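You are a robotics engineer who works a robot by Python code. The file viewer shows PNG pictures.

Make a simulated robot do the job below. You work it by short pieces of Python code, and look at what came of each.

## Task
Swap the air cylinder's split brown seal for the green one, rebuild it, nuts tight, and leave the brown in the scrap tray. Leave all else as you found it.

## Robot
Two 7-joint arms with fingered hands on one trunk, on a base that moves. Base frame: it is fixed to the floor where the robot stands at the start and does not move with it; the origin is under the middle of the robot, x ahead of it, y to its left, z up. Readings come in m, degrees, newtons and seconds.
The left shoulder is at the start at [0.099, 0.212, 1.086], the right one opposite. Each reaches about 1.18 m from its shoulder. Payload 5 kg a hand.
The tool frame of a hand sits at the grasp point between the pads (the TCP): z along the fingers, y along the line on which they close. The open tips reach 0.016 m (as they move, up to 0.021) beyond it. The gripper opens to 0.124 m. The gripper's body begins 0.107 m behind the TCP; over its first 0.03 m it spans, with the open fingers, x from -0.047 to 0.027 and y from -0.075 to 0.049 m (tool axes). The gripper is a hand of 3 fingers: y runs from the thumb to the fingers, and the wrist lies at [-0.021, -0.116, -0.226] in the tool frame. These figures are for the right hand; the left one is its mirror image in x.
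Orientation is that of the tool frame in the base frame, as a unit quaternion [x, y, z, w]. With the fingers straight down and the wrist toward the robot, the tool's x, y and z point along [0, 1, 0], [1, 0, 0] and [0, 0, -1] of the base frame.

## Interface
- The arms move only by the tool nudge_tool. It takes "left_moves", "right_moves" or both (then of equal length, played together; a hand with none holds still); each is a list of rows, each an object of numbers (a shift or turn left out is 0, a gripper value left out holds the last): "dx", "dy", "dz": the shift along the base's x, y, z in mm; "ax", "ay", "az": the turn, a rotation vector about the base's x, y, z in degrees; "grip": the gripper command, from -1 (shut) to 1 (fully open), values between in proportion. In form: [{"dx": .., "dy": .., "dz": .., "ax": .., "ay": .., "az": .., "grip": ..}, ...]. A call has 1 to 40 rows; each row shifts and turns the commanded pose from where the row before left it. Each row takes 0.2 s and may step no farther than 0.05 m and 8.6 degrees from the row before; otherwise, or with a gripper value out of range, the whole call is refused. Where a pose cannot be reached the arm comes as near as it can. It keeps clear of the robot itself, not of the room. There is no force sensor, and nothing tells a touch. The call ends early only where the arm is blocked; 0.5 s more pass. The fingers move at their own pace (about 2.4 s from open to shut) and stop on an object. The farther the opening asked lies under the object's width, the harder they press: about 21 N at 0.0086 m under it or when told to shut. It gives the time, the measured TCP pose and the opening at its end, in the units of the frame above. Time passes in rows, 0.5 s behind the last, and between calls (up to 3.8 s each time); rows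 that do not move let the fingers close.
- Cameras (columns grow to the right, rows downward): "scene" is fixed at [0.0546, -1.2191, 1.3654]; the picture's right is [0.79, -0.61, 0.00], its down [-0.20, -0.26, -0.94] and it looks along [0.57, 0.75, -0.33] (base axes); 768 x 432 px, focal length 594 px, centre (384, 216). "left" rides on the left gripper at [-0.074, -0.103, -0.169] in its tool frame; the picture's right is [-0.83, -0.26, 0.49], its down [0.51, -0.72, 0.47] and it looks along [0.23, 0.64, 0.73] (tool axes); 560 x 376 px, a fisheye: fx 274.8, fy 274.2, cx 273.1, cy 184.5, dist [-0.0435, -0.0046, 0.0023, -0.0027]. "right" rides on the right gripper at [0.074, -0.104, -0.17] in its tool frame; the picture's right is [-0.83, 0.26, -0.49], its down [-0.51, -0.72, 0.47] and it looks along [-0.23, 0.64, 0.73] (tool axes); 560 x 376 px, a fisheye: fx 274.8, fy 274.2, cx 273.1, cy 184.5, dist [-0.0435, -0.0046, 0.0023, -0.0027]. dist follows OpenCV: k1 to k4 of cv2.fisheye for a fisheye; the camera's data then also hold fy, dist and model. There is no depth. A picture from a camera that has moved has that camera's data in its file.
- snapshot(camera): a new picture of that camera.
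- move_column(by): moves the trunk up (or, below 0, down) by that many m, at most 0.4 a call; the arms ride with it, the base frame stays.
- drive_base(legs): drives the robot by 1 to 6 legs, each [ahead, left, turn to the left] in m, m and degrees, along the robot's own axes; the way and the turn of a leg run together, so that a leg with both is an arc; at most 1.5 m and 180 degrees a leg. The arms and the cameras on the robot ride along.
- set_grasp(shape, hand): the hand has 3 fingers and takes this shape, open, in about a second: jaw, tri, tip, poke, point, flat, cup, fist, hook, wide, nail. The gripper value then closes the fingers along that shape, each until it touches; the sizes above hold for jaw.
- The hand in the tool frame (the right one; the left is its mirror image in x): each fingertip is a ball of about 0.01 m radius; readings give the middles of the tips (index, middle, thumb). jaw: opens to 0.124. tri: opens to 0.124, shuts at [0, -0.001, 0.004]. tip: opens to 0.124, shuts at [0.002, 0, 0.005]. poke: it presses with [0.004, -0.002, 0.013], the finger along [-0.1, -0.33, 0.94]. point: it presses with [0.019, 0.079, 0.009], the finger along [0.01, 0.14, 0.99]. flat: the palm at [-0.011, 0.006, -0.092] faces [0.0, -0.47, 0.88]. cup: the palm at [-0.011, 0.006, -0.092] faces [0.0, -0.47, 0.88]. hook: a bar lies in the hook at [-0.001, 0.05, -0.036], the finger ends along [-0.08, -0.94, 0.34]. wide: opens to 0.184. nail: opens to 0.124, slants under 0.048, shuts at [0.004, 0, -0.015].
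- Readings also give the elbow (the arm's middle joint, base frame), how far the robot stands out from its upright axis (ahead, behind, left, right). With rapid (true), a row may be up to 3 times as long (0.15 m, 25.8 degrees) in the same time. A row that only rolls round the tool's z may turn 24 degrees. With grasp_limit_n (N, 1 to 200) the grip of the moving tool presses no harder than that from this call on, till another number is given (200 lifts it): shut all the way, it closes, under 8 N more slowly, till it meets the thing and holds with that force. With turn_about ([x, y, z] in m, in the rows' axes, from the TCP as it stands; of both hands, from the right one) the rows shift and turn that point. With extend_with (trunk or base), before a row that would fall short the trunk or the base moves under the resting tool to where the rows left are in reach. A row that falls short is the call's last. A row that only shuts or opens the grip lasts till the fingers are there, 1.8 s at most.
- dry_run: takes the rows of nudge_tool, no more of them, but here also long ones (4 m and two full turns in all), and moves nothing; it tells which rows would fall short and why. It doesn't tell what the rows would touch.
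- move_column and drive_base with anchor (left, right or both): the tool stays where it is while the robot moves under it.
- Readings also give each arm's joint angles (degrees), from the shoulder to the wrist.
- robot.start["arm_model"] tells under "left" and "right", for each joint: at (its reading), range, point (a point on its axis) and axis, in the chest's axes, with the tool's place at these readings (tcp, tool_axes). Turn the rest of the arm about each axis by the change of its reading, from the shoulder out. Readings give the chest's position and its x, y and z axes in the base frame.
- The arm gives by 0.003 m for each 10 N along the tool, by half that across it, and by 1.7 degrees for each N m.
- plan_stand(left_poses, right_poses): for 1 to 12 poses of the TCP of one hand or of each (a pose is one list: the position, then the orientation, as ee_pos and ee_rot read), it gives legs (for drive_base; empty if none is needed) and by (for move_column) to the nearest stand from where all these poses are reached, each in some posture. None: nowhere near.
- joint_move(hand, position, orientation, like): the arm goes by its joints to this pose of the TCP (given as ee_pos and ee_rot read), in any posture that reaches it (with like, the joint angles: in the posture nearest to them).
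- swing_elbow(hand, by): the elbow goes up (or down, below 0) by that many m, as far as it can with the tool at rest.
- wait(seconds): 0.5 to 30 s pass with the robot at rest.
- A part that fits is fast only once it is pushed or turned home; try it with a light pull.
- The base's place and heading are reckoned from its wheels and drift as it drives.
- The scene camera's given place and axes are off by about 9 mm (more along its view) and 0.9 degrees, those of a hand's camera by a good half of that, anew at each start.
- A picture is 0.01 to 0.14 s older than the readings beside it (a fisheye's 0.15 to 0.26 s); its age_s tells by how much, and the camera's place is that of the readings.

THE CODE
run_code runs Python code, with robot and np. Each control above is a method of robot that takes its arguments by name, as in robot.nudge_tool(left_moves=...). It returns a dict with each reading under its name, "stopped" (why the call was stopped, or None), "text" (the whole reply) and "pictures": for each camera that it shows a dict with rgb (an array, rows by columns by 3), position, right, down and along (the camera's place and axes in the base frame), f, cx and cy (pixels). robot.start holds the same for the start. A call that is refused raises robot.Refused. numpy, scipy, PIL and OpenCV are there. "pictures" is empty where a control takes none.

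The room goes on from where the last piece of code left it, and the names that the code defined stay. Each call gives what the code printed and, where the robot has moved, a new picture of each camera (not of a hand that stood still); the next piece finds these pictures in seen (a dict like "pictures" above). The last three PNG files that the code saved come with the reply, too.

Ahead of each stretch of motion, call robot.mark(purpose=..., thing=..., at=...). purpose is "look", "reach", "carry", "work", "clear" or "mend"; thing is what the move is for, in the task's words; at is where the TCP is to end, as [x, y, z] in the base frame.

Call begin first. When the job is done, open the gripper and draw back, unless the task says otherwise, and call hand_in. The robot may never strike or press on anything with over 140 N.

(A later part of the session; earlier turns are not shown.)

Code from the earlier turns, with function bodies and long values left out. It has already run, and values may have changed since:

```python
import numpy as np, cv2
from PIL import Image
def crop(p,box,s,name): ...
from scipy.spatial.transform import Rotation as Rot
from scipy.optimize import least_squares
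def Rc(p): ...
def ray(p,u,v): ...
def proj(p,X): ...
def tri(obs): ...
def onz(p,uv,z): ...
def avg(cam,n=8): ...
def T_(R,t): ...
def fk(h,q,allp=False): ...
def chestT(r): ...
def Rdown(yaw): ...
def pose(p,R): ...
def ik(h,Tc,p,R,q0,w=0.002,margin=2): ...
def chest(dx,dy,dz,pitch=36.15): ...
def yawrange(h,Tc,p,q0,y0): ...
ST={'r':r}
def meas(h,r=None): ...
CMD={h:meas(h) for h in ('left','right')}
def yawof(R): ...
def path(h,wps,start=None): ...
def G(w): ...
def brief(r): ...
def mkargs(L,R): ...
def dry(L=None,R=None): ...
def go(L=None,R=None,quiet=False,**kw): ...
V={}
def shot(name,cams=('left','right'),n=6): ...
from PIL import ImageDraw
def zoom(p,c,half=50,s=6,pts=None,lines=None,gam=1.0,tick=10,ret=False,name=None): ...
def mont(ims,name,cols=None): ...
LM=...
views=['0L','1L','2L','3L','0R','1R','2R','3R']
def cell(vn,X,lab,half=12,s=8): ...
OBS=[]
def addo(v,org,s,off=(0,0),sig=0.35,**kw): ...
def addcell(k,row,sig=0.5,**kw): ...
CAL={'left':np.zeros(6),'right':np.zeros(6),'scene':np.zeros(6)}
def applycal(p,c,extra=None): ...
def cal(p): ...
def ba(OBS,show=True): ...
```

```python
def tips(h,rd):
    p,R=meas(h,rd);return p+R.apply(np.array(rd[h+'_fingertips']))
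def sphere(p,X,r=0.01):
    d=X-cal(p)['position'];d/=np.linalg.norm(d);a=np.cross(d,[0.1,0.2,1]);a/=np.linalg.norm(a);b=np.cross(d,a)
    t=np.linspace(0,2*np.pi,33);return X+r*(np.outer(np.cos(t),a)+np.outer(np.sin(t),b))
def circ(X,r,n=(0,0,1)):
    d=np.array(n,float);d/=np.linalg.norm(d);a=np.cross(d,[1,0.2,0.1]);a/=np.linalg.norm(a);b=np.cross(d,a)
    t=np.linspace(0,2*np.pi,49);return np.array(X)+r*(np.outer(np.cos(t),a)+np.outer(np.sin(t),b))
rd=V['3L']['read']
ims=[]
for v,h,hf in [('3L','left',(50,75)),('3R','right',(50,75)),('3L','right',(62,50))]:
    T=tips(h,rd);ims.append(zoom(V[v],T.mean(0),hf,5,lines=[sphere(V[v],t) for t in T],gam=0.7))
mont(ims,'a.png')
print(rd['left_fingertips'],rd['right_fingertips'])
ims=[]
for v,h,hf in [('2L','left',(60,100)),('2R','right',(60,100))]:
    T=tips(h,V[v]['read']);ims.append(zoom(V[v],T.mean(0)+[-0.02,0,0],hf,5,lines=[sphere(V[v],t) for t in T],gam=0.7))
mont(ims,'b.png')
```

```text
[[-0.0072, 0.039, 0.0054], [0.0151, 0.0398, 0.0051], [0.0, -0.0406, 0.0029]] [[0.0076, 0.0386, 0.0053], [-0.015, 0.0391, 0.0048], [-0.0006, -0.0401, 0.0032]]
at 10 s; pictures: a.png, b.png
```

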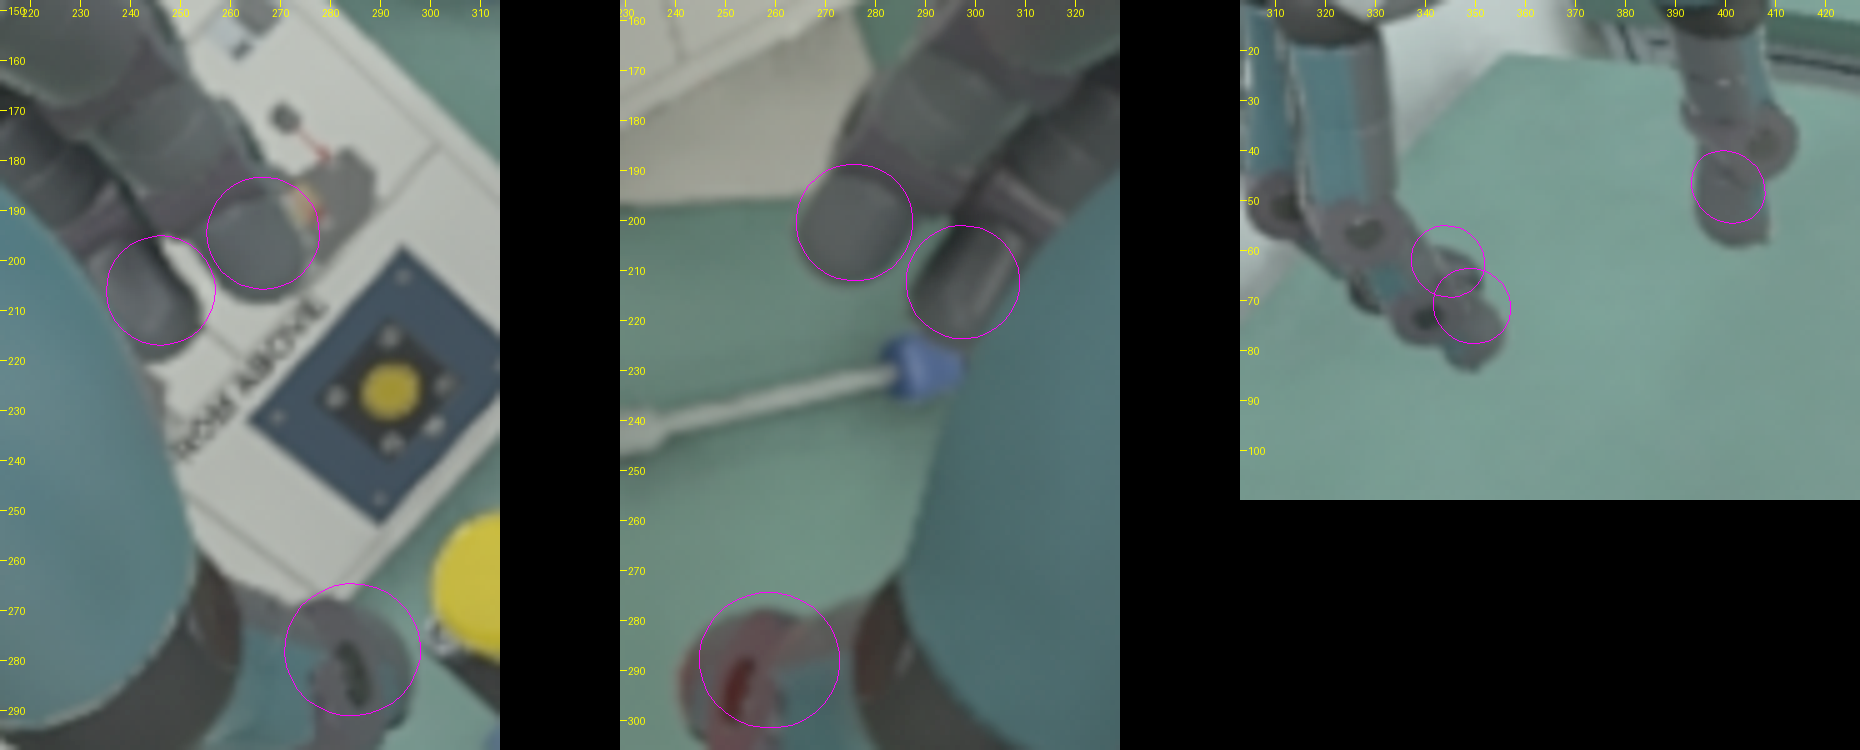

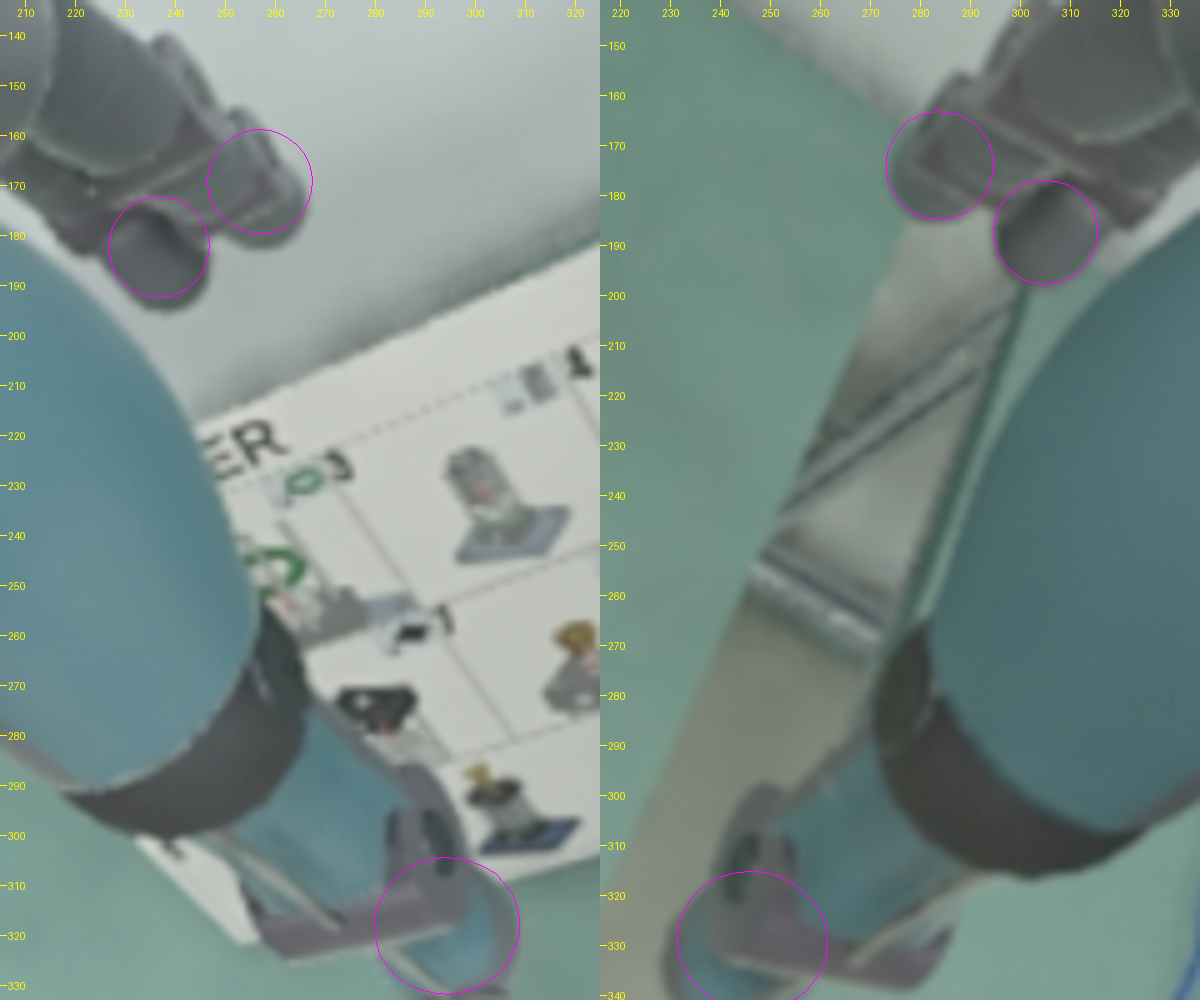

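```python
FIX={}
def addtip(v,h,i,org,s,off,uv,sig=0.5):
    n='_%s%s%d'%(v,h,i);FIX[n]=tips(h,V[v]['read'])[i];addo(v,org,s,off,sig,**{n:uv})
addtip('3L','left',0,(214,148),5,(0,0),(261,246));addtip('3L','left',1,(214,148),5,(0,0),(160,305))
addtip('3R','right',0,(229,156),5,(620,0),(853,224));addtip('3R','right',1,(229,156),5,(620,0),(962,283))
addtip('3L','right',0,(303,10),5,(1240,0),(1470,335),0.7);addtip('3L','right',2,(303,10),5,(1240,0),(1733,211),0.7)
addtip('2L','left',0,(205,133),5,(0,0),(260,197));addtip('2L','left',1,(205,133),5,(0,0),(162,260))
addtip('2R','right',0,(216,141),5,(600,0),(936,169));addtip('2R','right',1,(216,141),5,(600,0),(1045,233))
from scipy.sparse import lil_matrix
def ba(OBS,show=True,sp=0.0004,sr=0.0015):
    from collections import Counter
    cnt=Counter(o[1] for o in OBS);OBS=[o for o in OBS if cnt[o[1]]>1 or o[1] in FIX]
    names=sorted({o[1] for o in OBS if o[1] not in FIX});vs=sorted({o[0] for o in OBS});fx=sorted(FIX);alln=names+fx;XF=np.array([FIX[k] for k in fx])
    X0=[tri([(cal(V[o[0]]),o[2]) for o in OBS if o[1]==n])[0] for n in names]
    cams=['left','right','scene']
    def unpack(x):
        return {c:x[6*i:6*i+6] for i,c in enumerate(cams)},x[18:21],{v:x[21+6*i:27+6*i] for i,v in enumerate(vs)},np.r_[x[21+6*len(vs):].reshape(-1,3),XF]
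    byv={v:(np.array([alln.index(o[1]) for o in OBS if o[0]==v]),np.array([o[2] for o in OBS if o[0]==v]),np.array([o[3] for o in OBS if o[0]==v])) for v in vs}
    def f(x,raw=False):
        C,b,E,X=unpack(x);res=[];out={}
        for v in vs:
            ix,uv,sg=byv[v];Y=X[ix]
            if v[0] in '01' and len(v)==2 and V[v]['cam']!='scene':
                Y=(Y-[0.757,-0.409,0])@cv2.Rodrigues(np.array([0,0,b[2]]))[0].T+[0.757+b[0],-0.409+b[1],0]
            u=proj(applycal(V[v],C[V[v]['cam']],E[v]),Y)
            own=np.array([alln[i].startswith('_'+v+V[v]['cam']) for i in ix])
            if own.any(): u[own]=proj(applycal(V[v],C[V[v]['cam']]),Y[own])
            e=u-uv;out[v]=e;res.append((e/sg[:,None]).ravel())
            res.append(E[v]/np.r_[[sp]*3,[sr]*3] if V[v]['cam']!='scene' else E[v]*1e5)
        if raw:return out
        for c in cams: res.append(C[c]/np.r_[0.003,0.003,0.005,[0.006]*3]/(2 if c=='scene' else 1))
        res.append(b/[0.006,0.006,0.006])
        return np.concatenate(res)
    x0=np.r_[CAL['left'],CAL['right'],CAL['scene'],np.zeros(3+6*len(vs)),np.ravel(X0)]
    s=least_squares(f,x0,x_scale=0.001,loss='soft_l1',f_scale=2,max_nfev=15)
    C,b,E,X=unpack(s.x);cov=np.linalg.inv(s.jac.T@s.jac);sd=np.sqrt(np.diag(cov))
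    if show:
        for i,c in enumerate(cams[:2]): print(c,C[c][:3]*1000,np.degrees(C[c][3:]),'sd',np.round(sd[6*i:6*i+3]*1000,1))
        print('base',b)
        for v,e in f(s.x,True).items(): print(v,'rms',np.round(np.sqrt((e**2).mean()),2),'max',alln[byv[v][0][np.abs(e).max(1).argmax()]],np.round(np.abs(e).max(),2),'E',np.round(E[v][:3]*1000,2),np.round(np.degrees(E[v][3:]),2))
        for i,n in enumerate(names): print(n,X[i],np.round(sd[21+6*len(vs)+3*i:][:3]*1000,1))
    CAL.update({c:C[c].copy() for c in cams})
    for v in vs: V[v]['extra']=E[v].copy()
    return dict(zip(names,X))
PT=ba(OBS)
zoom(V['3L'],(322,146),(50,35),12,name='a.png')
```

```text
left [  0.7197   3.1927 -13.7571] [0.3518 0.1132 0.3829] sd [0.7 0.6 1.2]
right [-0.1674  1.8691 -2.6964] [ 0.1209  0.6018 -0.0141] sd [0.6 0.8 1.5]
base [-0.0019 -0.0031  0.0021]
0L rms 0.2 max cap 0.57 E [0.26 0.09 0.36] [-0.01 -0.1   0.03]
0R rms 0.28 max sock 0.68 E [-0.01  0.05  0.24] [ 0.06 -0.04  0.04]
1L rms 0.33 max cap 0.91 E [-0.3   0.11 -0.45] [ 0.07  0.18 -0.11]
1R rms 0.24 max cTR 0.52 E [ 0.06 -0.25  0.04] [-0.14 -0.09 -0.02]
2L rms 0.2 max _2Lleft0 0.38 E [-0.02 -0.13 -0.06] [-0.02  0.   -0.01]
2R rms 0.24 max _2Rright0 0.56 E [ 0.05 -0.06 -0.04] [-0.04 -0.02 -0.04]
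3L rms 0.58 max _3Lright0 2.07 E [ 0.16 -0.01  0.3 ] [-0.04 -0.08  0.06]
3R rms 0.27 max cFL 0.79 E [ 0.11 -0.03  0.07] [-0.04  0.04 -0.01]
cFL [ 0.9261 -0.0996  0.8197] [1.9 1.4 2.4]
cFR [ 0.8654 -0.5194  0.8217] [1.5 0.9 2.1]
cTL [ 1.0779 -0.1217  1.0828] [3.2 1.4 2. ]
cTR [ 1.0135 -0.5395  1.0853] [1.5 0.8 1.5]
cap [ 0.7485 -0.4101  1.0092] [0.9 0.6 1.2]
green [ 0.7756 -0.0694  0.8248] [1.6 1.1 2.2]
nBL [ 0.7715 -0.3916  0.9695] [1.  0.8 1.4]
nBR [ 0.7674 -0.4332  0.9703] [0.9 0.6 1.3]
nFL [ 0.7291 -0.3882  0.9695] [0.9 0.6 1.2]
nFR [ 0.7257 -0.4299  0.9701] [0.9 0.6 1.2]
sBL [ 0.7903 -0.3646  0.8342] [2.2 2.5 4.6]
sBR [ 0.7825 -0.4618  0.8344] [1.1 0.7 1.7]
sFL [ 0.7141 -0.3596  0.8323] [1.1 0.7 1.6]
sFR [ 0.7066 -0.4558  0.8333] [1.  0.7 1.5]
sock [ 0.8726 -0.6087  0.8269] [1.6 1.  2.4]
a.png origin 272 111 scale 12
at 10 s; pictures: a.png
```

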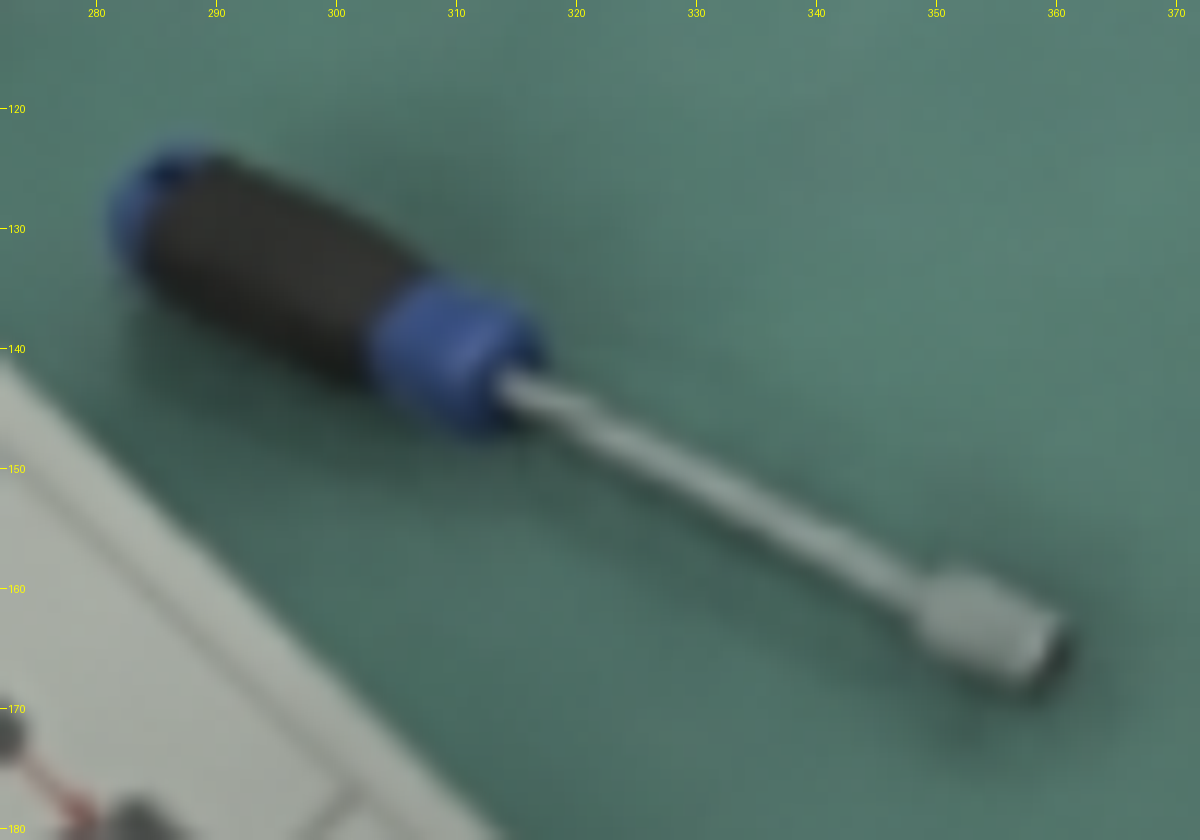

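```python
AX=np.array([0.7485,-0.4105])
Rl=Rdown(-30)
tgt=np.r_[AX,1.003]-Rl.apply([0.004,0.0005,0])
robot.mark(purpose="reach",thing="yellow rod cap",at=list(tgt))
go([dict(p=tgt+[0,0,0.04],R=Rl,n=2,g=G(0.05)),dict(p=tgt,n=3)])
shot('4')
def box(c,h,z0,z1,yaw):
    R=Rot.from_euler('z',yaw,degrees=True);q=[R.apply([a*h,b*h,0])+np.r_[c,0] for a,b in [(1,1),(1,-1),(-1,-1),(-1,1),(1,1)]]
    return [np.array(q)+[0,0,z0],np.array(q)+[0,0,z1]]
Ls=[circ(np.r_[AX,1.009],0.014),circ(np.r_[AX,0.989],0.014)]+box(AX,0.029,0.96,0.94,-4.9)
T=tips('left',ST['r'])
mont([zoom(V[v],np.r_[AX,0.99],60,7,lines=Ls+[sphere(V[v],t) for t in T],gam=0.7) for v in ('4L','4R')],'a.png')
```

```text
t 11.9 stopped: None chest [0.1735, -0.3728, 1.3353]
left [ 0.7473 -0.4158  1.0028] err mm [ 1.2 -2.1 -0.2] deg [ 0.16 -0.04  0.  ] w 0.0507 q [74.2, 33.7, -67.1, 122.5, 40.3, -81.9, 48.0]
right [ 0.8002 -0.6604  1.0585] err mm [ 0.2 -0.4 -1.5] deg [ 0.21 -0.09 -0.18] w 0.0594 q [51.4, 53.7, -22.6, 112.7, 73.3, -78.8, -9.0]
at 12 s; pictures: scene, left, a.png
```

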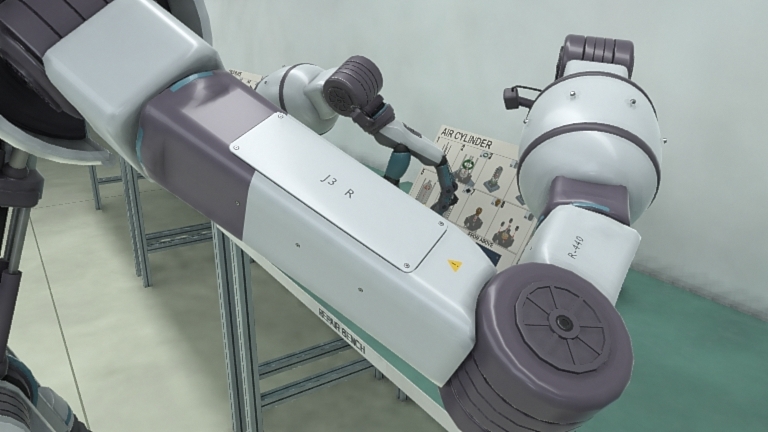

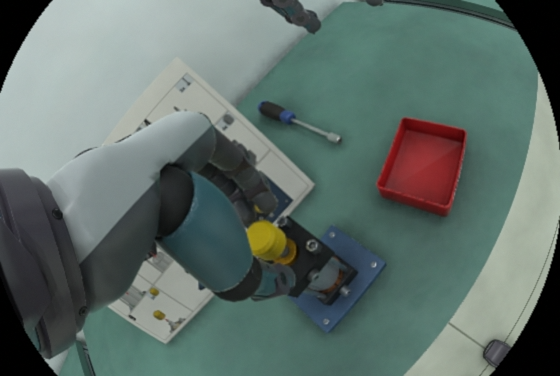

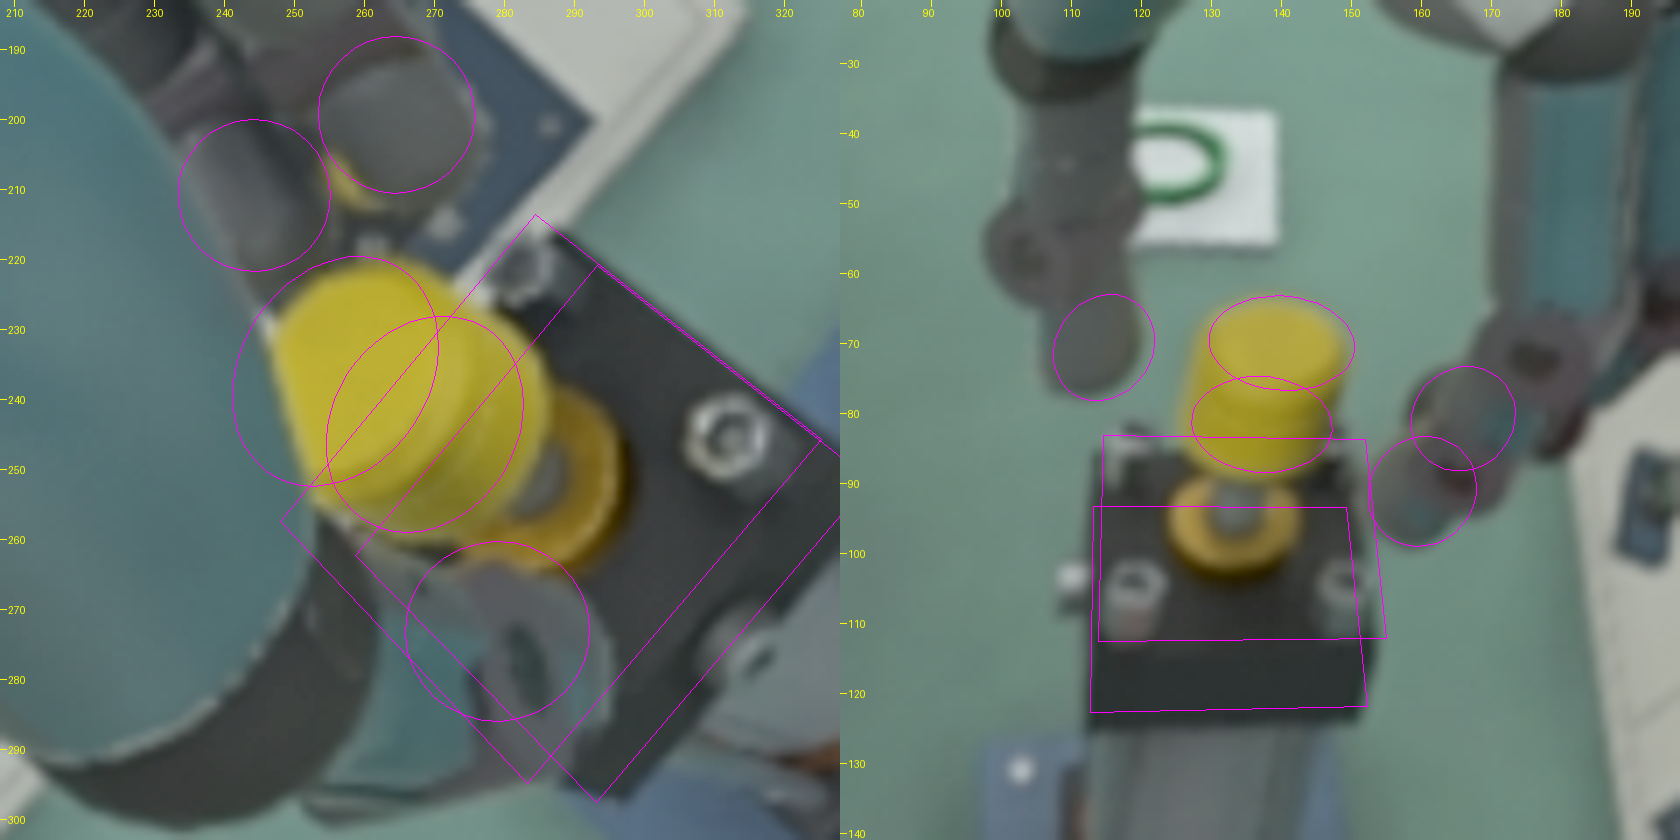

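```python
robot.mark(purpose="work",thing="yellow rod cap",at=list(tgt+[0,0,0.02]))
go([dict(n=1,g=-1),dict(n=1)])
print(ST['r']['left_fingertips'])
shot('5',n=4)
CAPGRIP=(CMD['left'][0].copy(),CMD['left'][1])
go([dict(d=[0,0,0.02],n=4)])
shot('6',n=4)
print(ST['r']['left_fingertips'])
mont([zoom(V[v],np.r_[AX,0.97],60,6,gam=0.7) for v in ('5L','5R','6L','6R')],'a.png',2)
```

```text
t 13.9 stopped: None chest [0.1736, -0.373, 1.3353]
left [ 0.7472 -0.416   1.0027] err mm [ 1.1 -2.3 -0.3] deg [ 0.11 -0.2   0.  ] w 0.02 q [74.2, 33.7, -67.1, 122.5, 40.2, -81.9, 48.0]
right [ 0.8002 -0.6606  1.0586] err mm [ 0.2 -0.6 -1.4] deg [ 0.21 -0.09 -0.18] w 0.0594 q [51.4, 53.7, -22.6, 112.7, 73.3, -78.9, -9.0]
[[-0.0089, 0.0147, 0.0051], [0.0157, 0.0199, 0.0046], [-0.0008, -0.0218, 0.0025]]
t 15.1 stopped: None chest [0.1736, -0.373, 1.3353]
left [ 0.7464 -0.4158  1.0227] err mm [ 0.3 -2.1 -0.3] deg [ 0.11 -0.2   0.  ] w 0.0182 q [75.5, 33.5, -65.9, 123.0, 42.0, -83.5, 48.0]
right [ 0.8003 -0.6606  1.0586] err mm [ 0.3 -0.6 -1.4] deg [ 0.21 -0.09 -0.18] w 0.0594 q [51.4, 53.7, -22.6, 112.7, 73.3, -78.9, -9.0]
[[-0.0089, 0.0147, 0.0051], [0.0157, 0.0199, 0.0046], [0.0008, -0.0206, 0.0031]]
at 15 s; pictures: scene, left, a.png
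```

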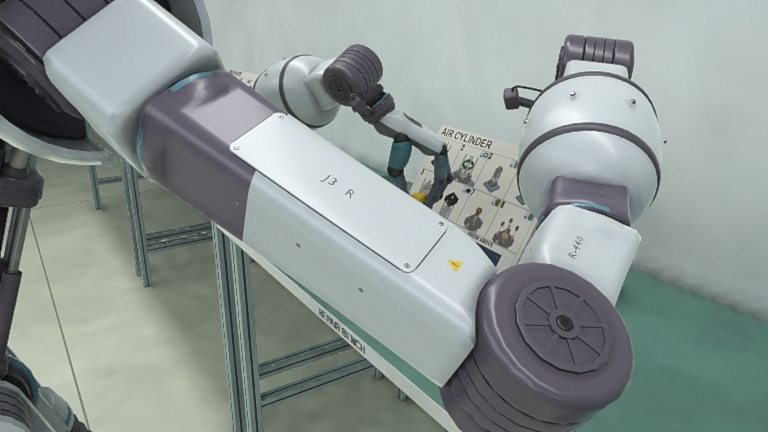

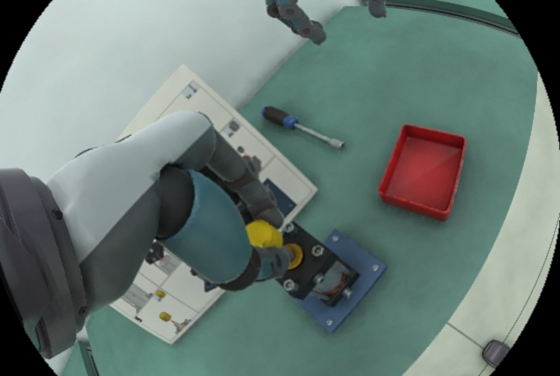

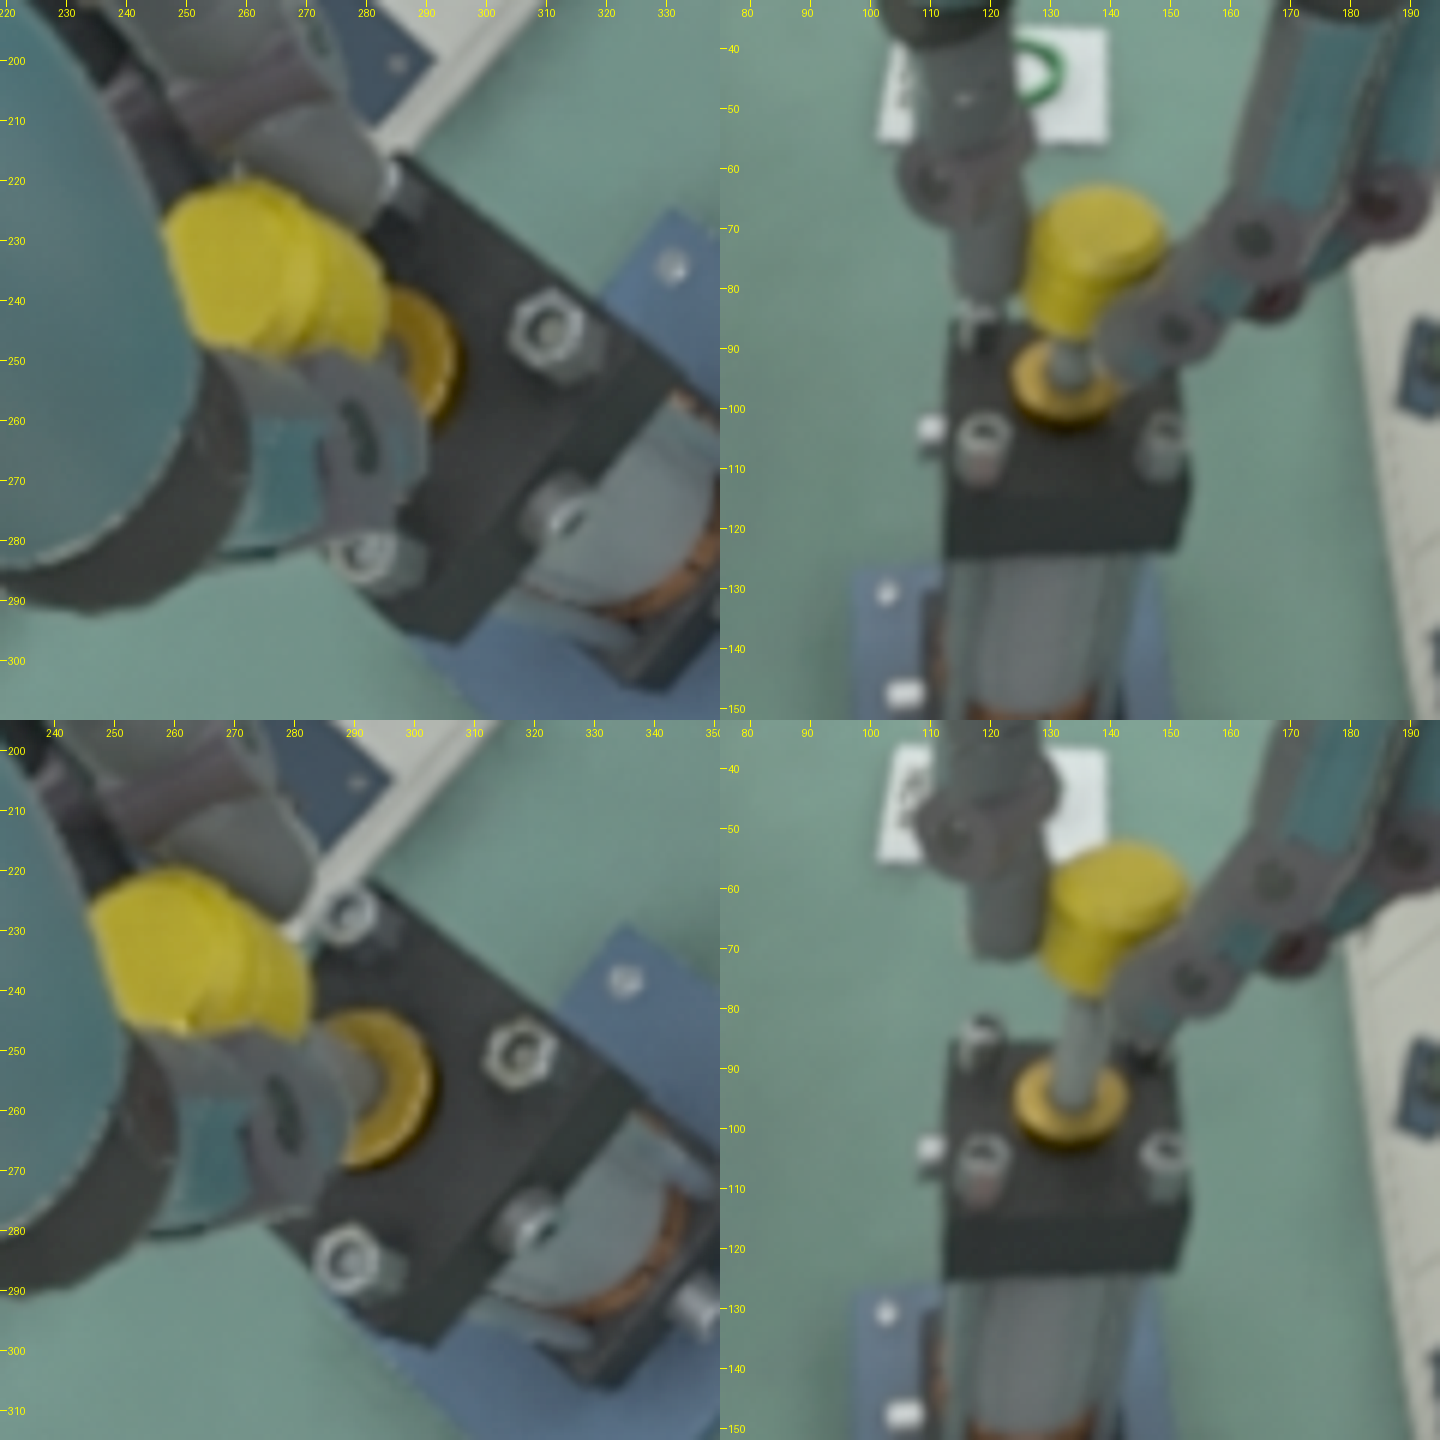

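```python
go([dict(d=[0,0,0.022],n=3)])
shot('7',n=4)
print(ST['r']['left_fingertips'])
mont([zoom(V[v],np.r_[AX,0.99],60,6,gam=0.7) for v in ('7L','7R')],'a.png',2)
```

```text
t 16.4 stopped: None chest [0.1736, -0.3729, 1.3353]
left [ 0.7458 -0.4161  1.0452] err mm [-0.3 -2.4  0.2] deg [ 0.16 -0.04  0.  ] w 0.0178 q [76.9, 33.2, -64.7, 123.7, 43.9, -85.4, 48.1]
right [ 0.8002 -0.6605  1.0583] err mm [ 0.2 -0.5 -1.7] deg [ 0.21 -0.09 -0.18] w 0.0594 q [51.4, 53.7, -22.6, 112.7, 73.3, -78.9, -9.0]
[[-0.0089, 0.0147, 0.0051], [0.0157, 0.0199, 0.0046], [0.0008, -0.0206, 0.0031]]
at 16 s; pictures: scene, left, a.png
```

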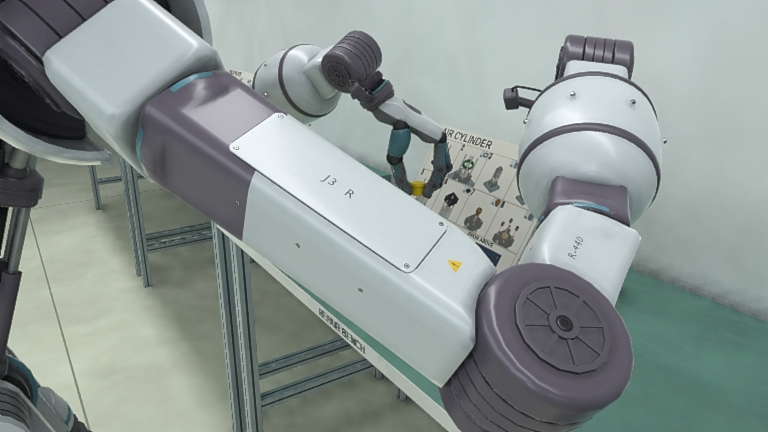

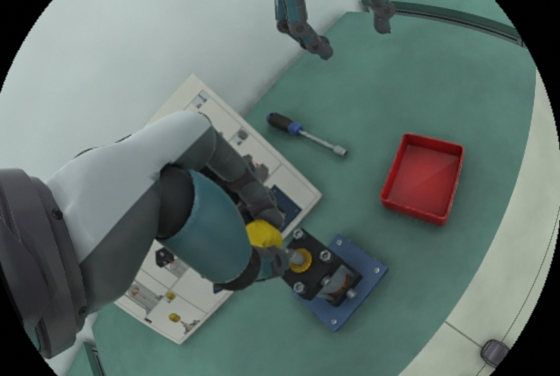

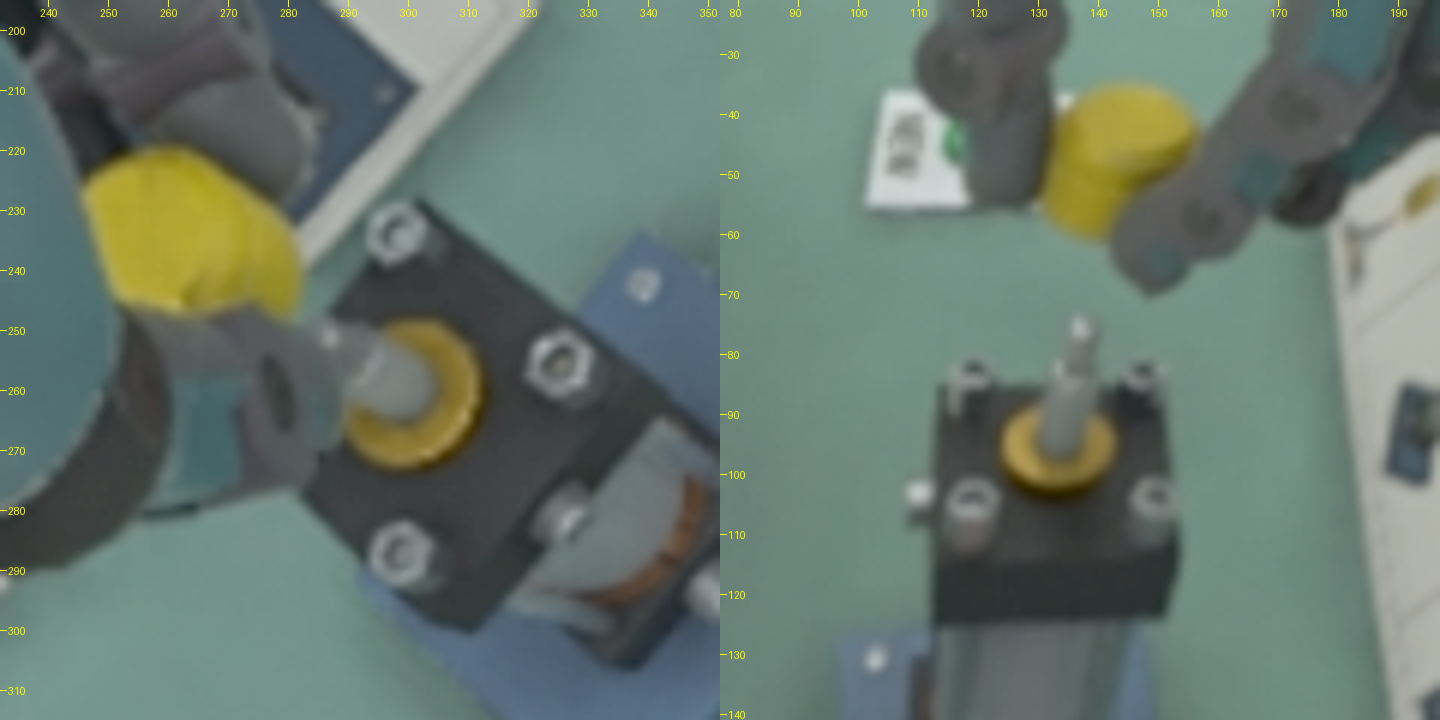

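```python
ims=[zoom(V[v],[0.99,-0.615,0.833],(50,40),6,gam=0.8) for v in ('7L','2L','0R','2R')]
mont(ims,'a.png',2)
for v in ('7L','2L','0R','2R'): print(v,np.round(proj(cal(V[v]),np.array([0.99,-0.615,0.833]))-[50,40]))
ims=[zoom(V[v],[0.77,-0.07,0.821],45,6,gam=0.8) for v in ('0L','1L','0R','3R')]
for v in ('0L','1L','0R','3R'): print(v,np.round(proj(cal(V[v]),np.array([0.77,-0.07,0.821]))-45))
mont(ims,'b.png',2)
zoom(V['7L'],(322,272),65,8,gam=0.8,name='c.png')
```

```text
7L [251.  92.]
2L [365. 170.]
0R [232.  63.]
2R [74. 82.]
0L [299. 195.]
1L [325. 223.]
0R [28.  3.]
3R [76. -0.]
c.png origin 257 207 scale 8
at 16 s; pictures: a.png, b.png, c.png
```

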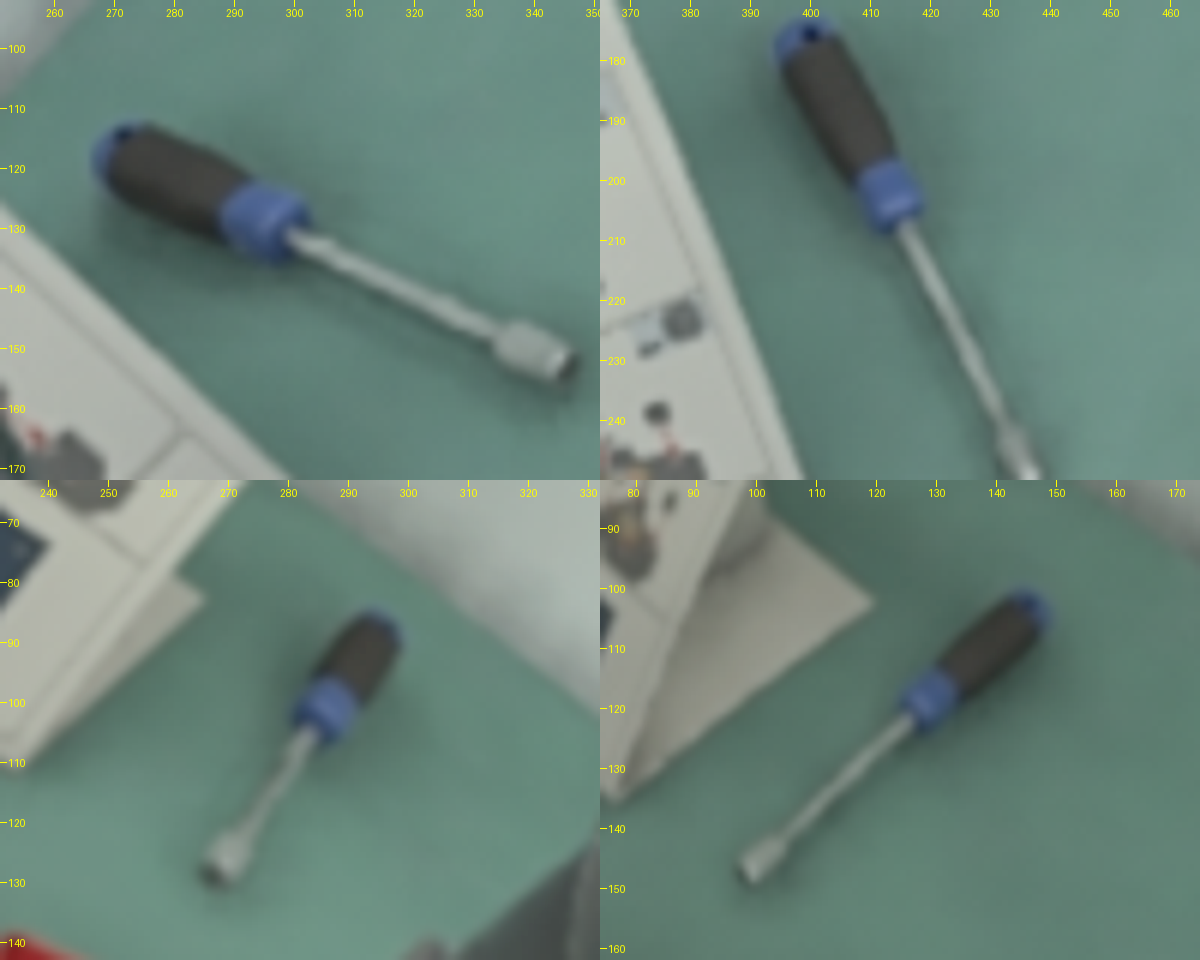

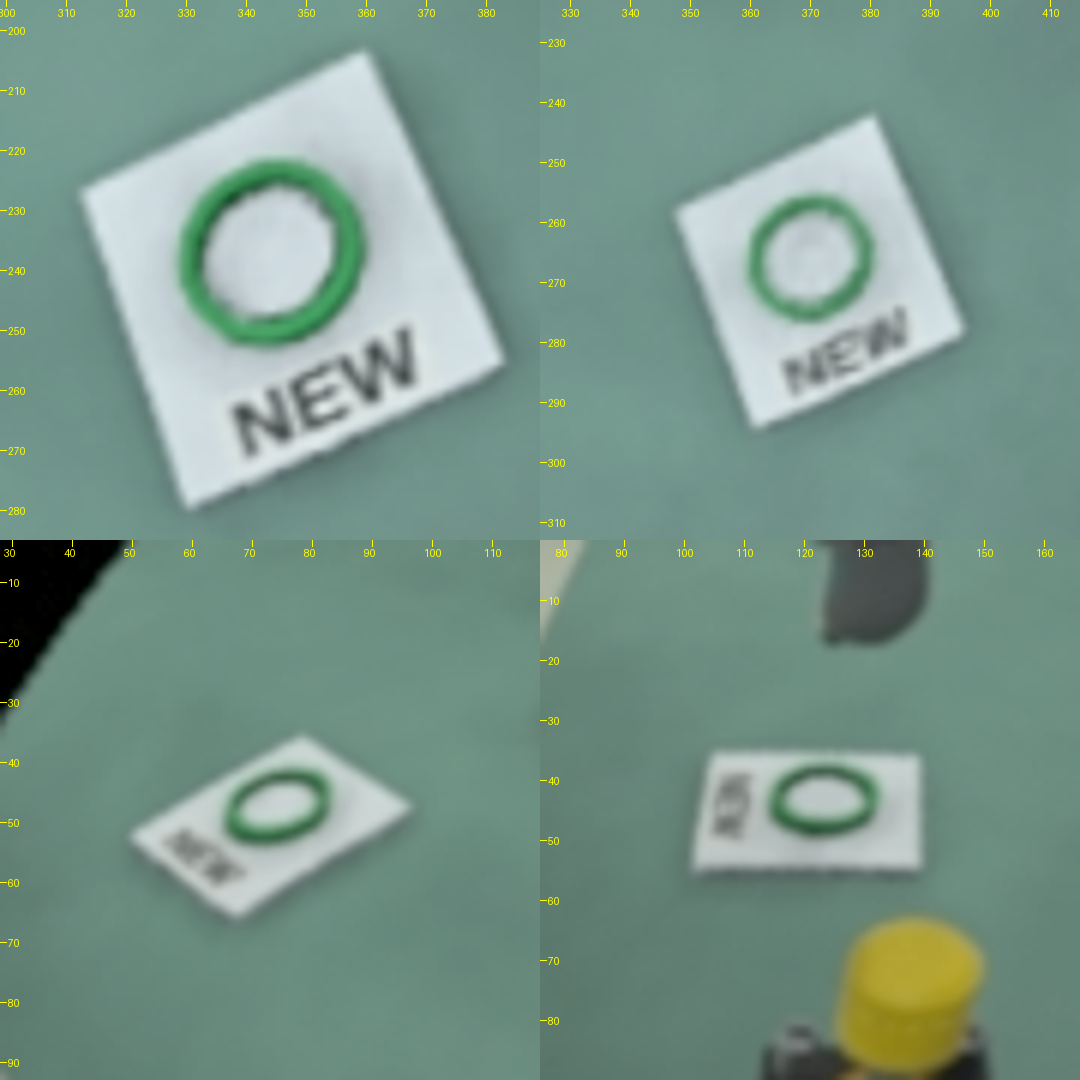

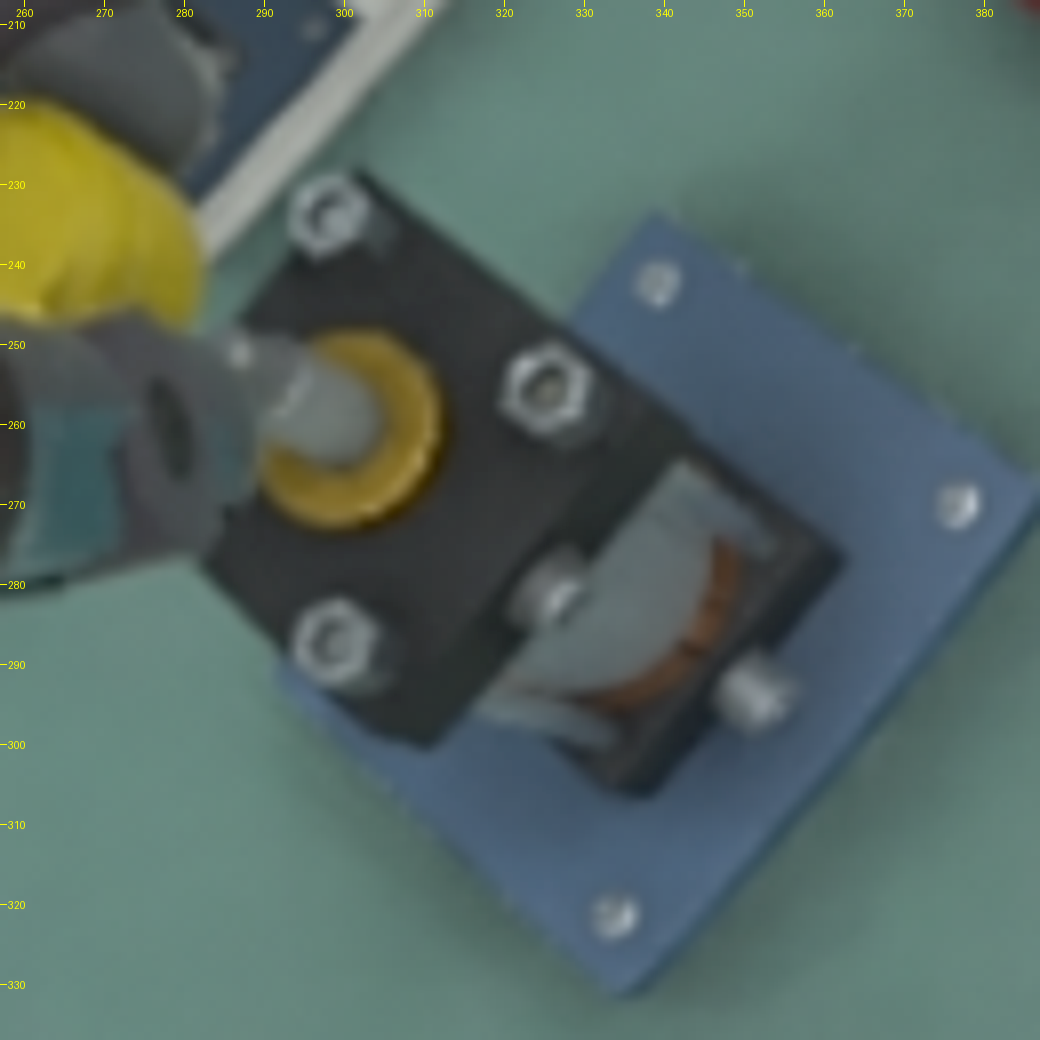

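```python
addo('0L',(299,195),6,pBL=(79,190),pBR=(368,46),pFR=(508,363),pFL=(187,511))
addo('1L',(325,223),6,(540,0),pBL=(673,211),pBR=(876,112),pFR=(967,332),pFL=(753,432))
addo('0R',(28,3),6,(0,540),pBL=(303,733),pBR=(416,807),pFR=(236,921),pFL=(127,836))
addo('3R',(76,0),6,(540,540),pFL=(710,750),pBL=(921,753),pBR=(923,870),pFR=(691,872))
addo('7L',(251,92),6,sig=0.5,col=(290,235),hole=(124,134),sock=(566,364))
addo('2L',(365,170),6,(600,0),0.5,col=(900,223),hole=(811,33))
addo('0R',(232,63),6,(0,480),0.7,col=(311,732))
addo('2R',(74,82),6,(600,480),0.5,col=(912,718),hole=(1028,601))
addo('3L',(272,111),12,sig=0.5,col=(505,383),hole=(168,173))
addo('7L',(257,207),8,sig=0.25,nBR=(328,214),nFR=(546,388),nFL=(334,642),sBR=(658,284),sFR=(958,505),sFL=(615,915))
PT=ba(OBS,sp=0.0007,sr=0.002)
print(np.linalg.norm(PT['col']-PT['sock']),np.linalg.norm(PT['hole']-PT['sock']))
u=(PT['col']-PT['sock']);u/=np.linalg.norm(u);print(u)
Ls=[circ(PT['sock']+u*s,r_,u) for s,r_ in [(0,0.007),(0.02,0.007),(0.122,0.013),(0.148,0.012),(0.19,0.015),(0.226,0.012)]]
mont([zoom(V[v],[0.99,-0.615,0.833],(55,45),7,gam=0.8,lines=Ls) for v in ('7L','2L')],'a.png')
```

```text
left [  1.0993   3.1308 -14.0548] [0.3521 0.0518 0.3824] sd [0.7 0.7 1.3]
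right [ 0.0302  1.7446 -2.6363] [0.1013 0.5537 0.0238] sd [0.7 0.8 1.5]
base [-0.0021 -0.0031  0.0025]
0L rms 0.16 max cap 0.55 E [0.56 0.31 1.05] [ 0.02 -0.11 -0.  ]
0R rms 0.28 max col 0.82 E [-0.07  0.03  0.6 ] [ 0.08 -0.07  0.05]
1L rms 0.26 max cap 0.76 E [-0.54  0.17 -1.27] [ 0.04  0.12 -0.13]
1R rms 0.24 max sFL 0.54 E [ 0.09 -0.49  0.11] [-0.15 -0.13  0.01]
2L rms 0.2 max cap 0.39 E [ 0.13 -0.17 -0.13] [ 0.   -0.02 -0.06]
2R rms 0.25 max _2Rright0 0.58 E [ 0.15 -0.18 -0.07] [-0.05 -0.03 -0.08]
3L rms 0.52 max _3Lright0 1.96 E [0.85 0.07 0.53] [-0.   -0.06  0.02]
3R rms 0.21 max _3Rright1 0.64 E [0.51 0.21 0.37] [-0.07  0.02 -0.01]
7L rms 0.21 max hole 0.75 E [-0.99 -0.85  0.06] [-0.1   0.04  0.06]
cFL [ 0.9267 -0.0995  0.8205] [2.  1.5 2.5]
cFR [ 0.8659 -0.5192  0.8218] [1.6 1.  2.2]
cTL [ 1.0771 -0.122   1.0841] [3.3 1.4 2.2]
cTR [ 1.0139 -0.5396  1.0855] [1.6 0.9 1.5]
cap [ 0.749  -0.4101  1.0097] [1.  0.6 1.3]
col [ 0.9993 -0.6191  0.8295] [2.  1.3 2.5]
green [ 0.7762 -0.0694  0.8255] [1.8 1.2 2.4]
hole [ 1.0871 -0.6297  0.85  ] [2.4 1.5 2.7]
nBL [ 0.7719 -0.3914  0.97  ] [1.1 0.8 1.5]
nBR [ 0.7679 -0.433   0.9707] [1.  0.6 1.3]
nFL [ 0.7296 -0.388   0.97  ] [1.  0.6 1.4]
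nFR [ 0.7261 -0.4298  0.9706] [1.  0.6 1.3]
pBL [ 0.8249 -0.0266  0.8229] [2.  1.4 2.6]
pBR [ 0.8185 -0.1193  0.8217] [1.8 1.1 2.3]
pFL [ 0.7229 -0.0192  0.8217] [1.8 1.4 2.6]
pFR [ 0.7173 -0.1112  0.8188] [1.6 1.1 2.3]
sBL [ 0.7909 -0.3644  0.8346] [2.3 2.5 4.6]
sBR [ 0.783  -0.4615  0.8345] [1.2 0.8 1.7]
sFL [ 0.7148 -0.3595  0.8326] [1.2 0.8 1.7]
sFR [ 0.7072 -0.4554  0.8336] [1.1 0.7 1.7]
sock [ 0.8728 -0.6086  0.8273] [1.6 1.1 2.2]
0.1269495660291545 0.216461618222748
[ 0.9964 -0.0827  0.0171]
at 16 s; pictures: a.png
```

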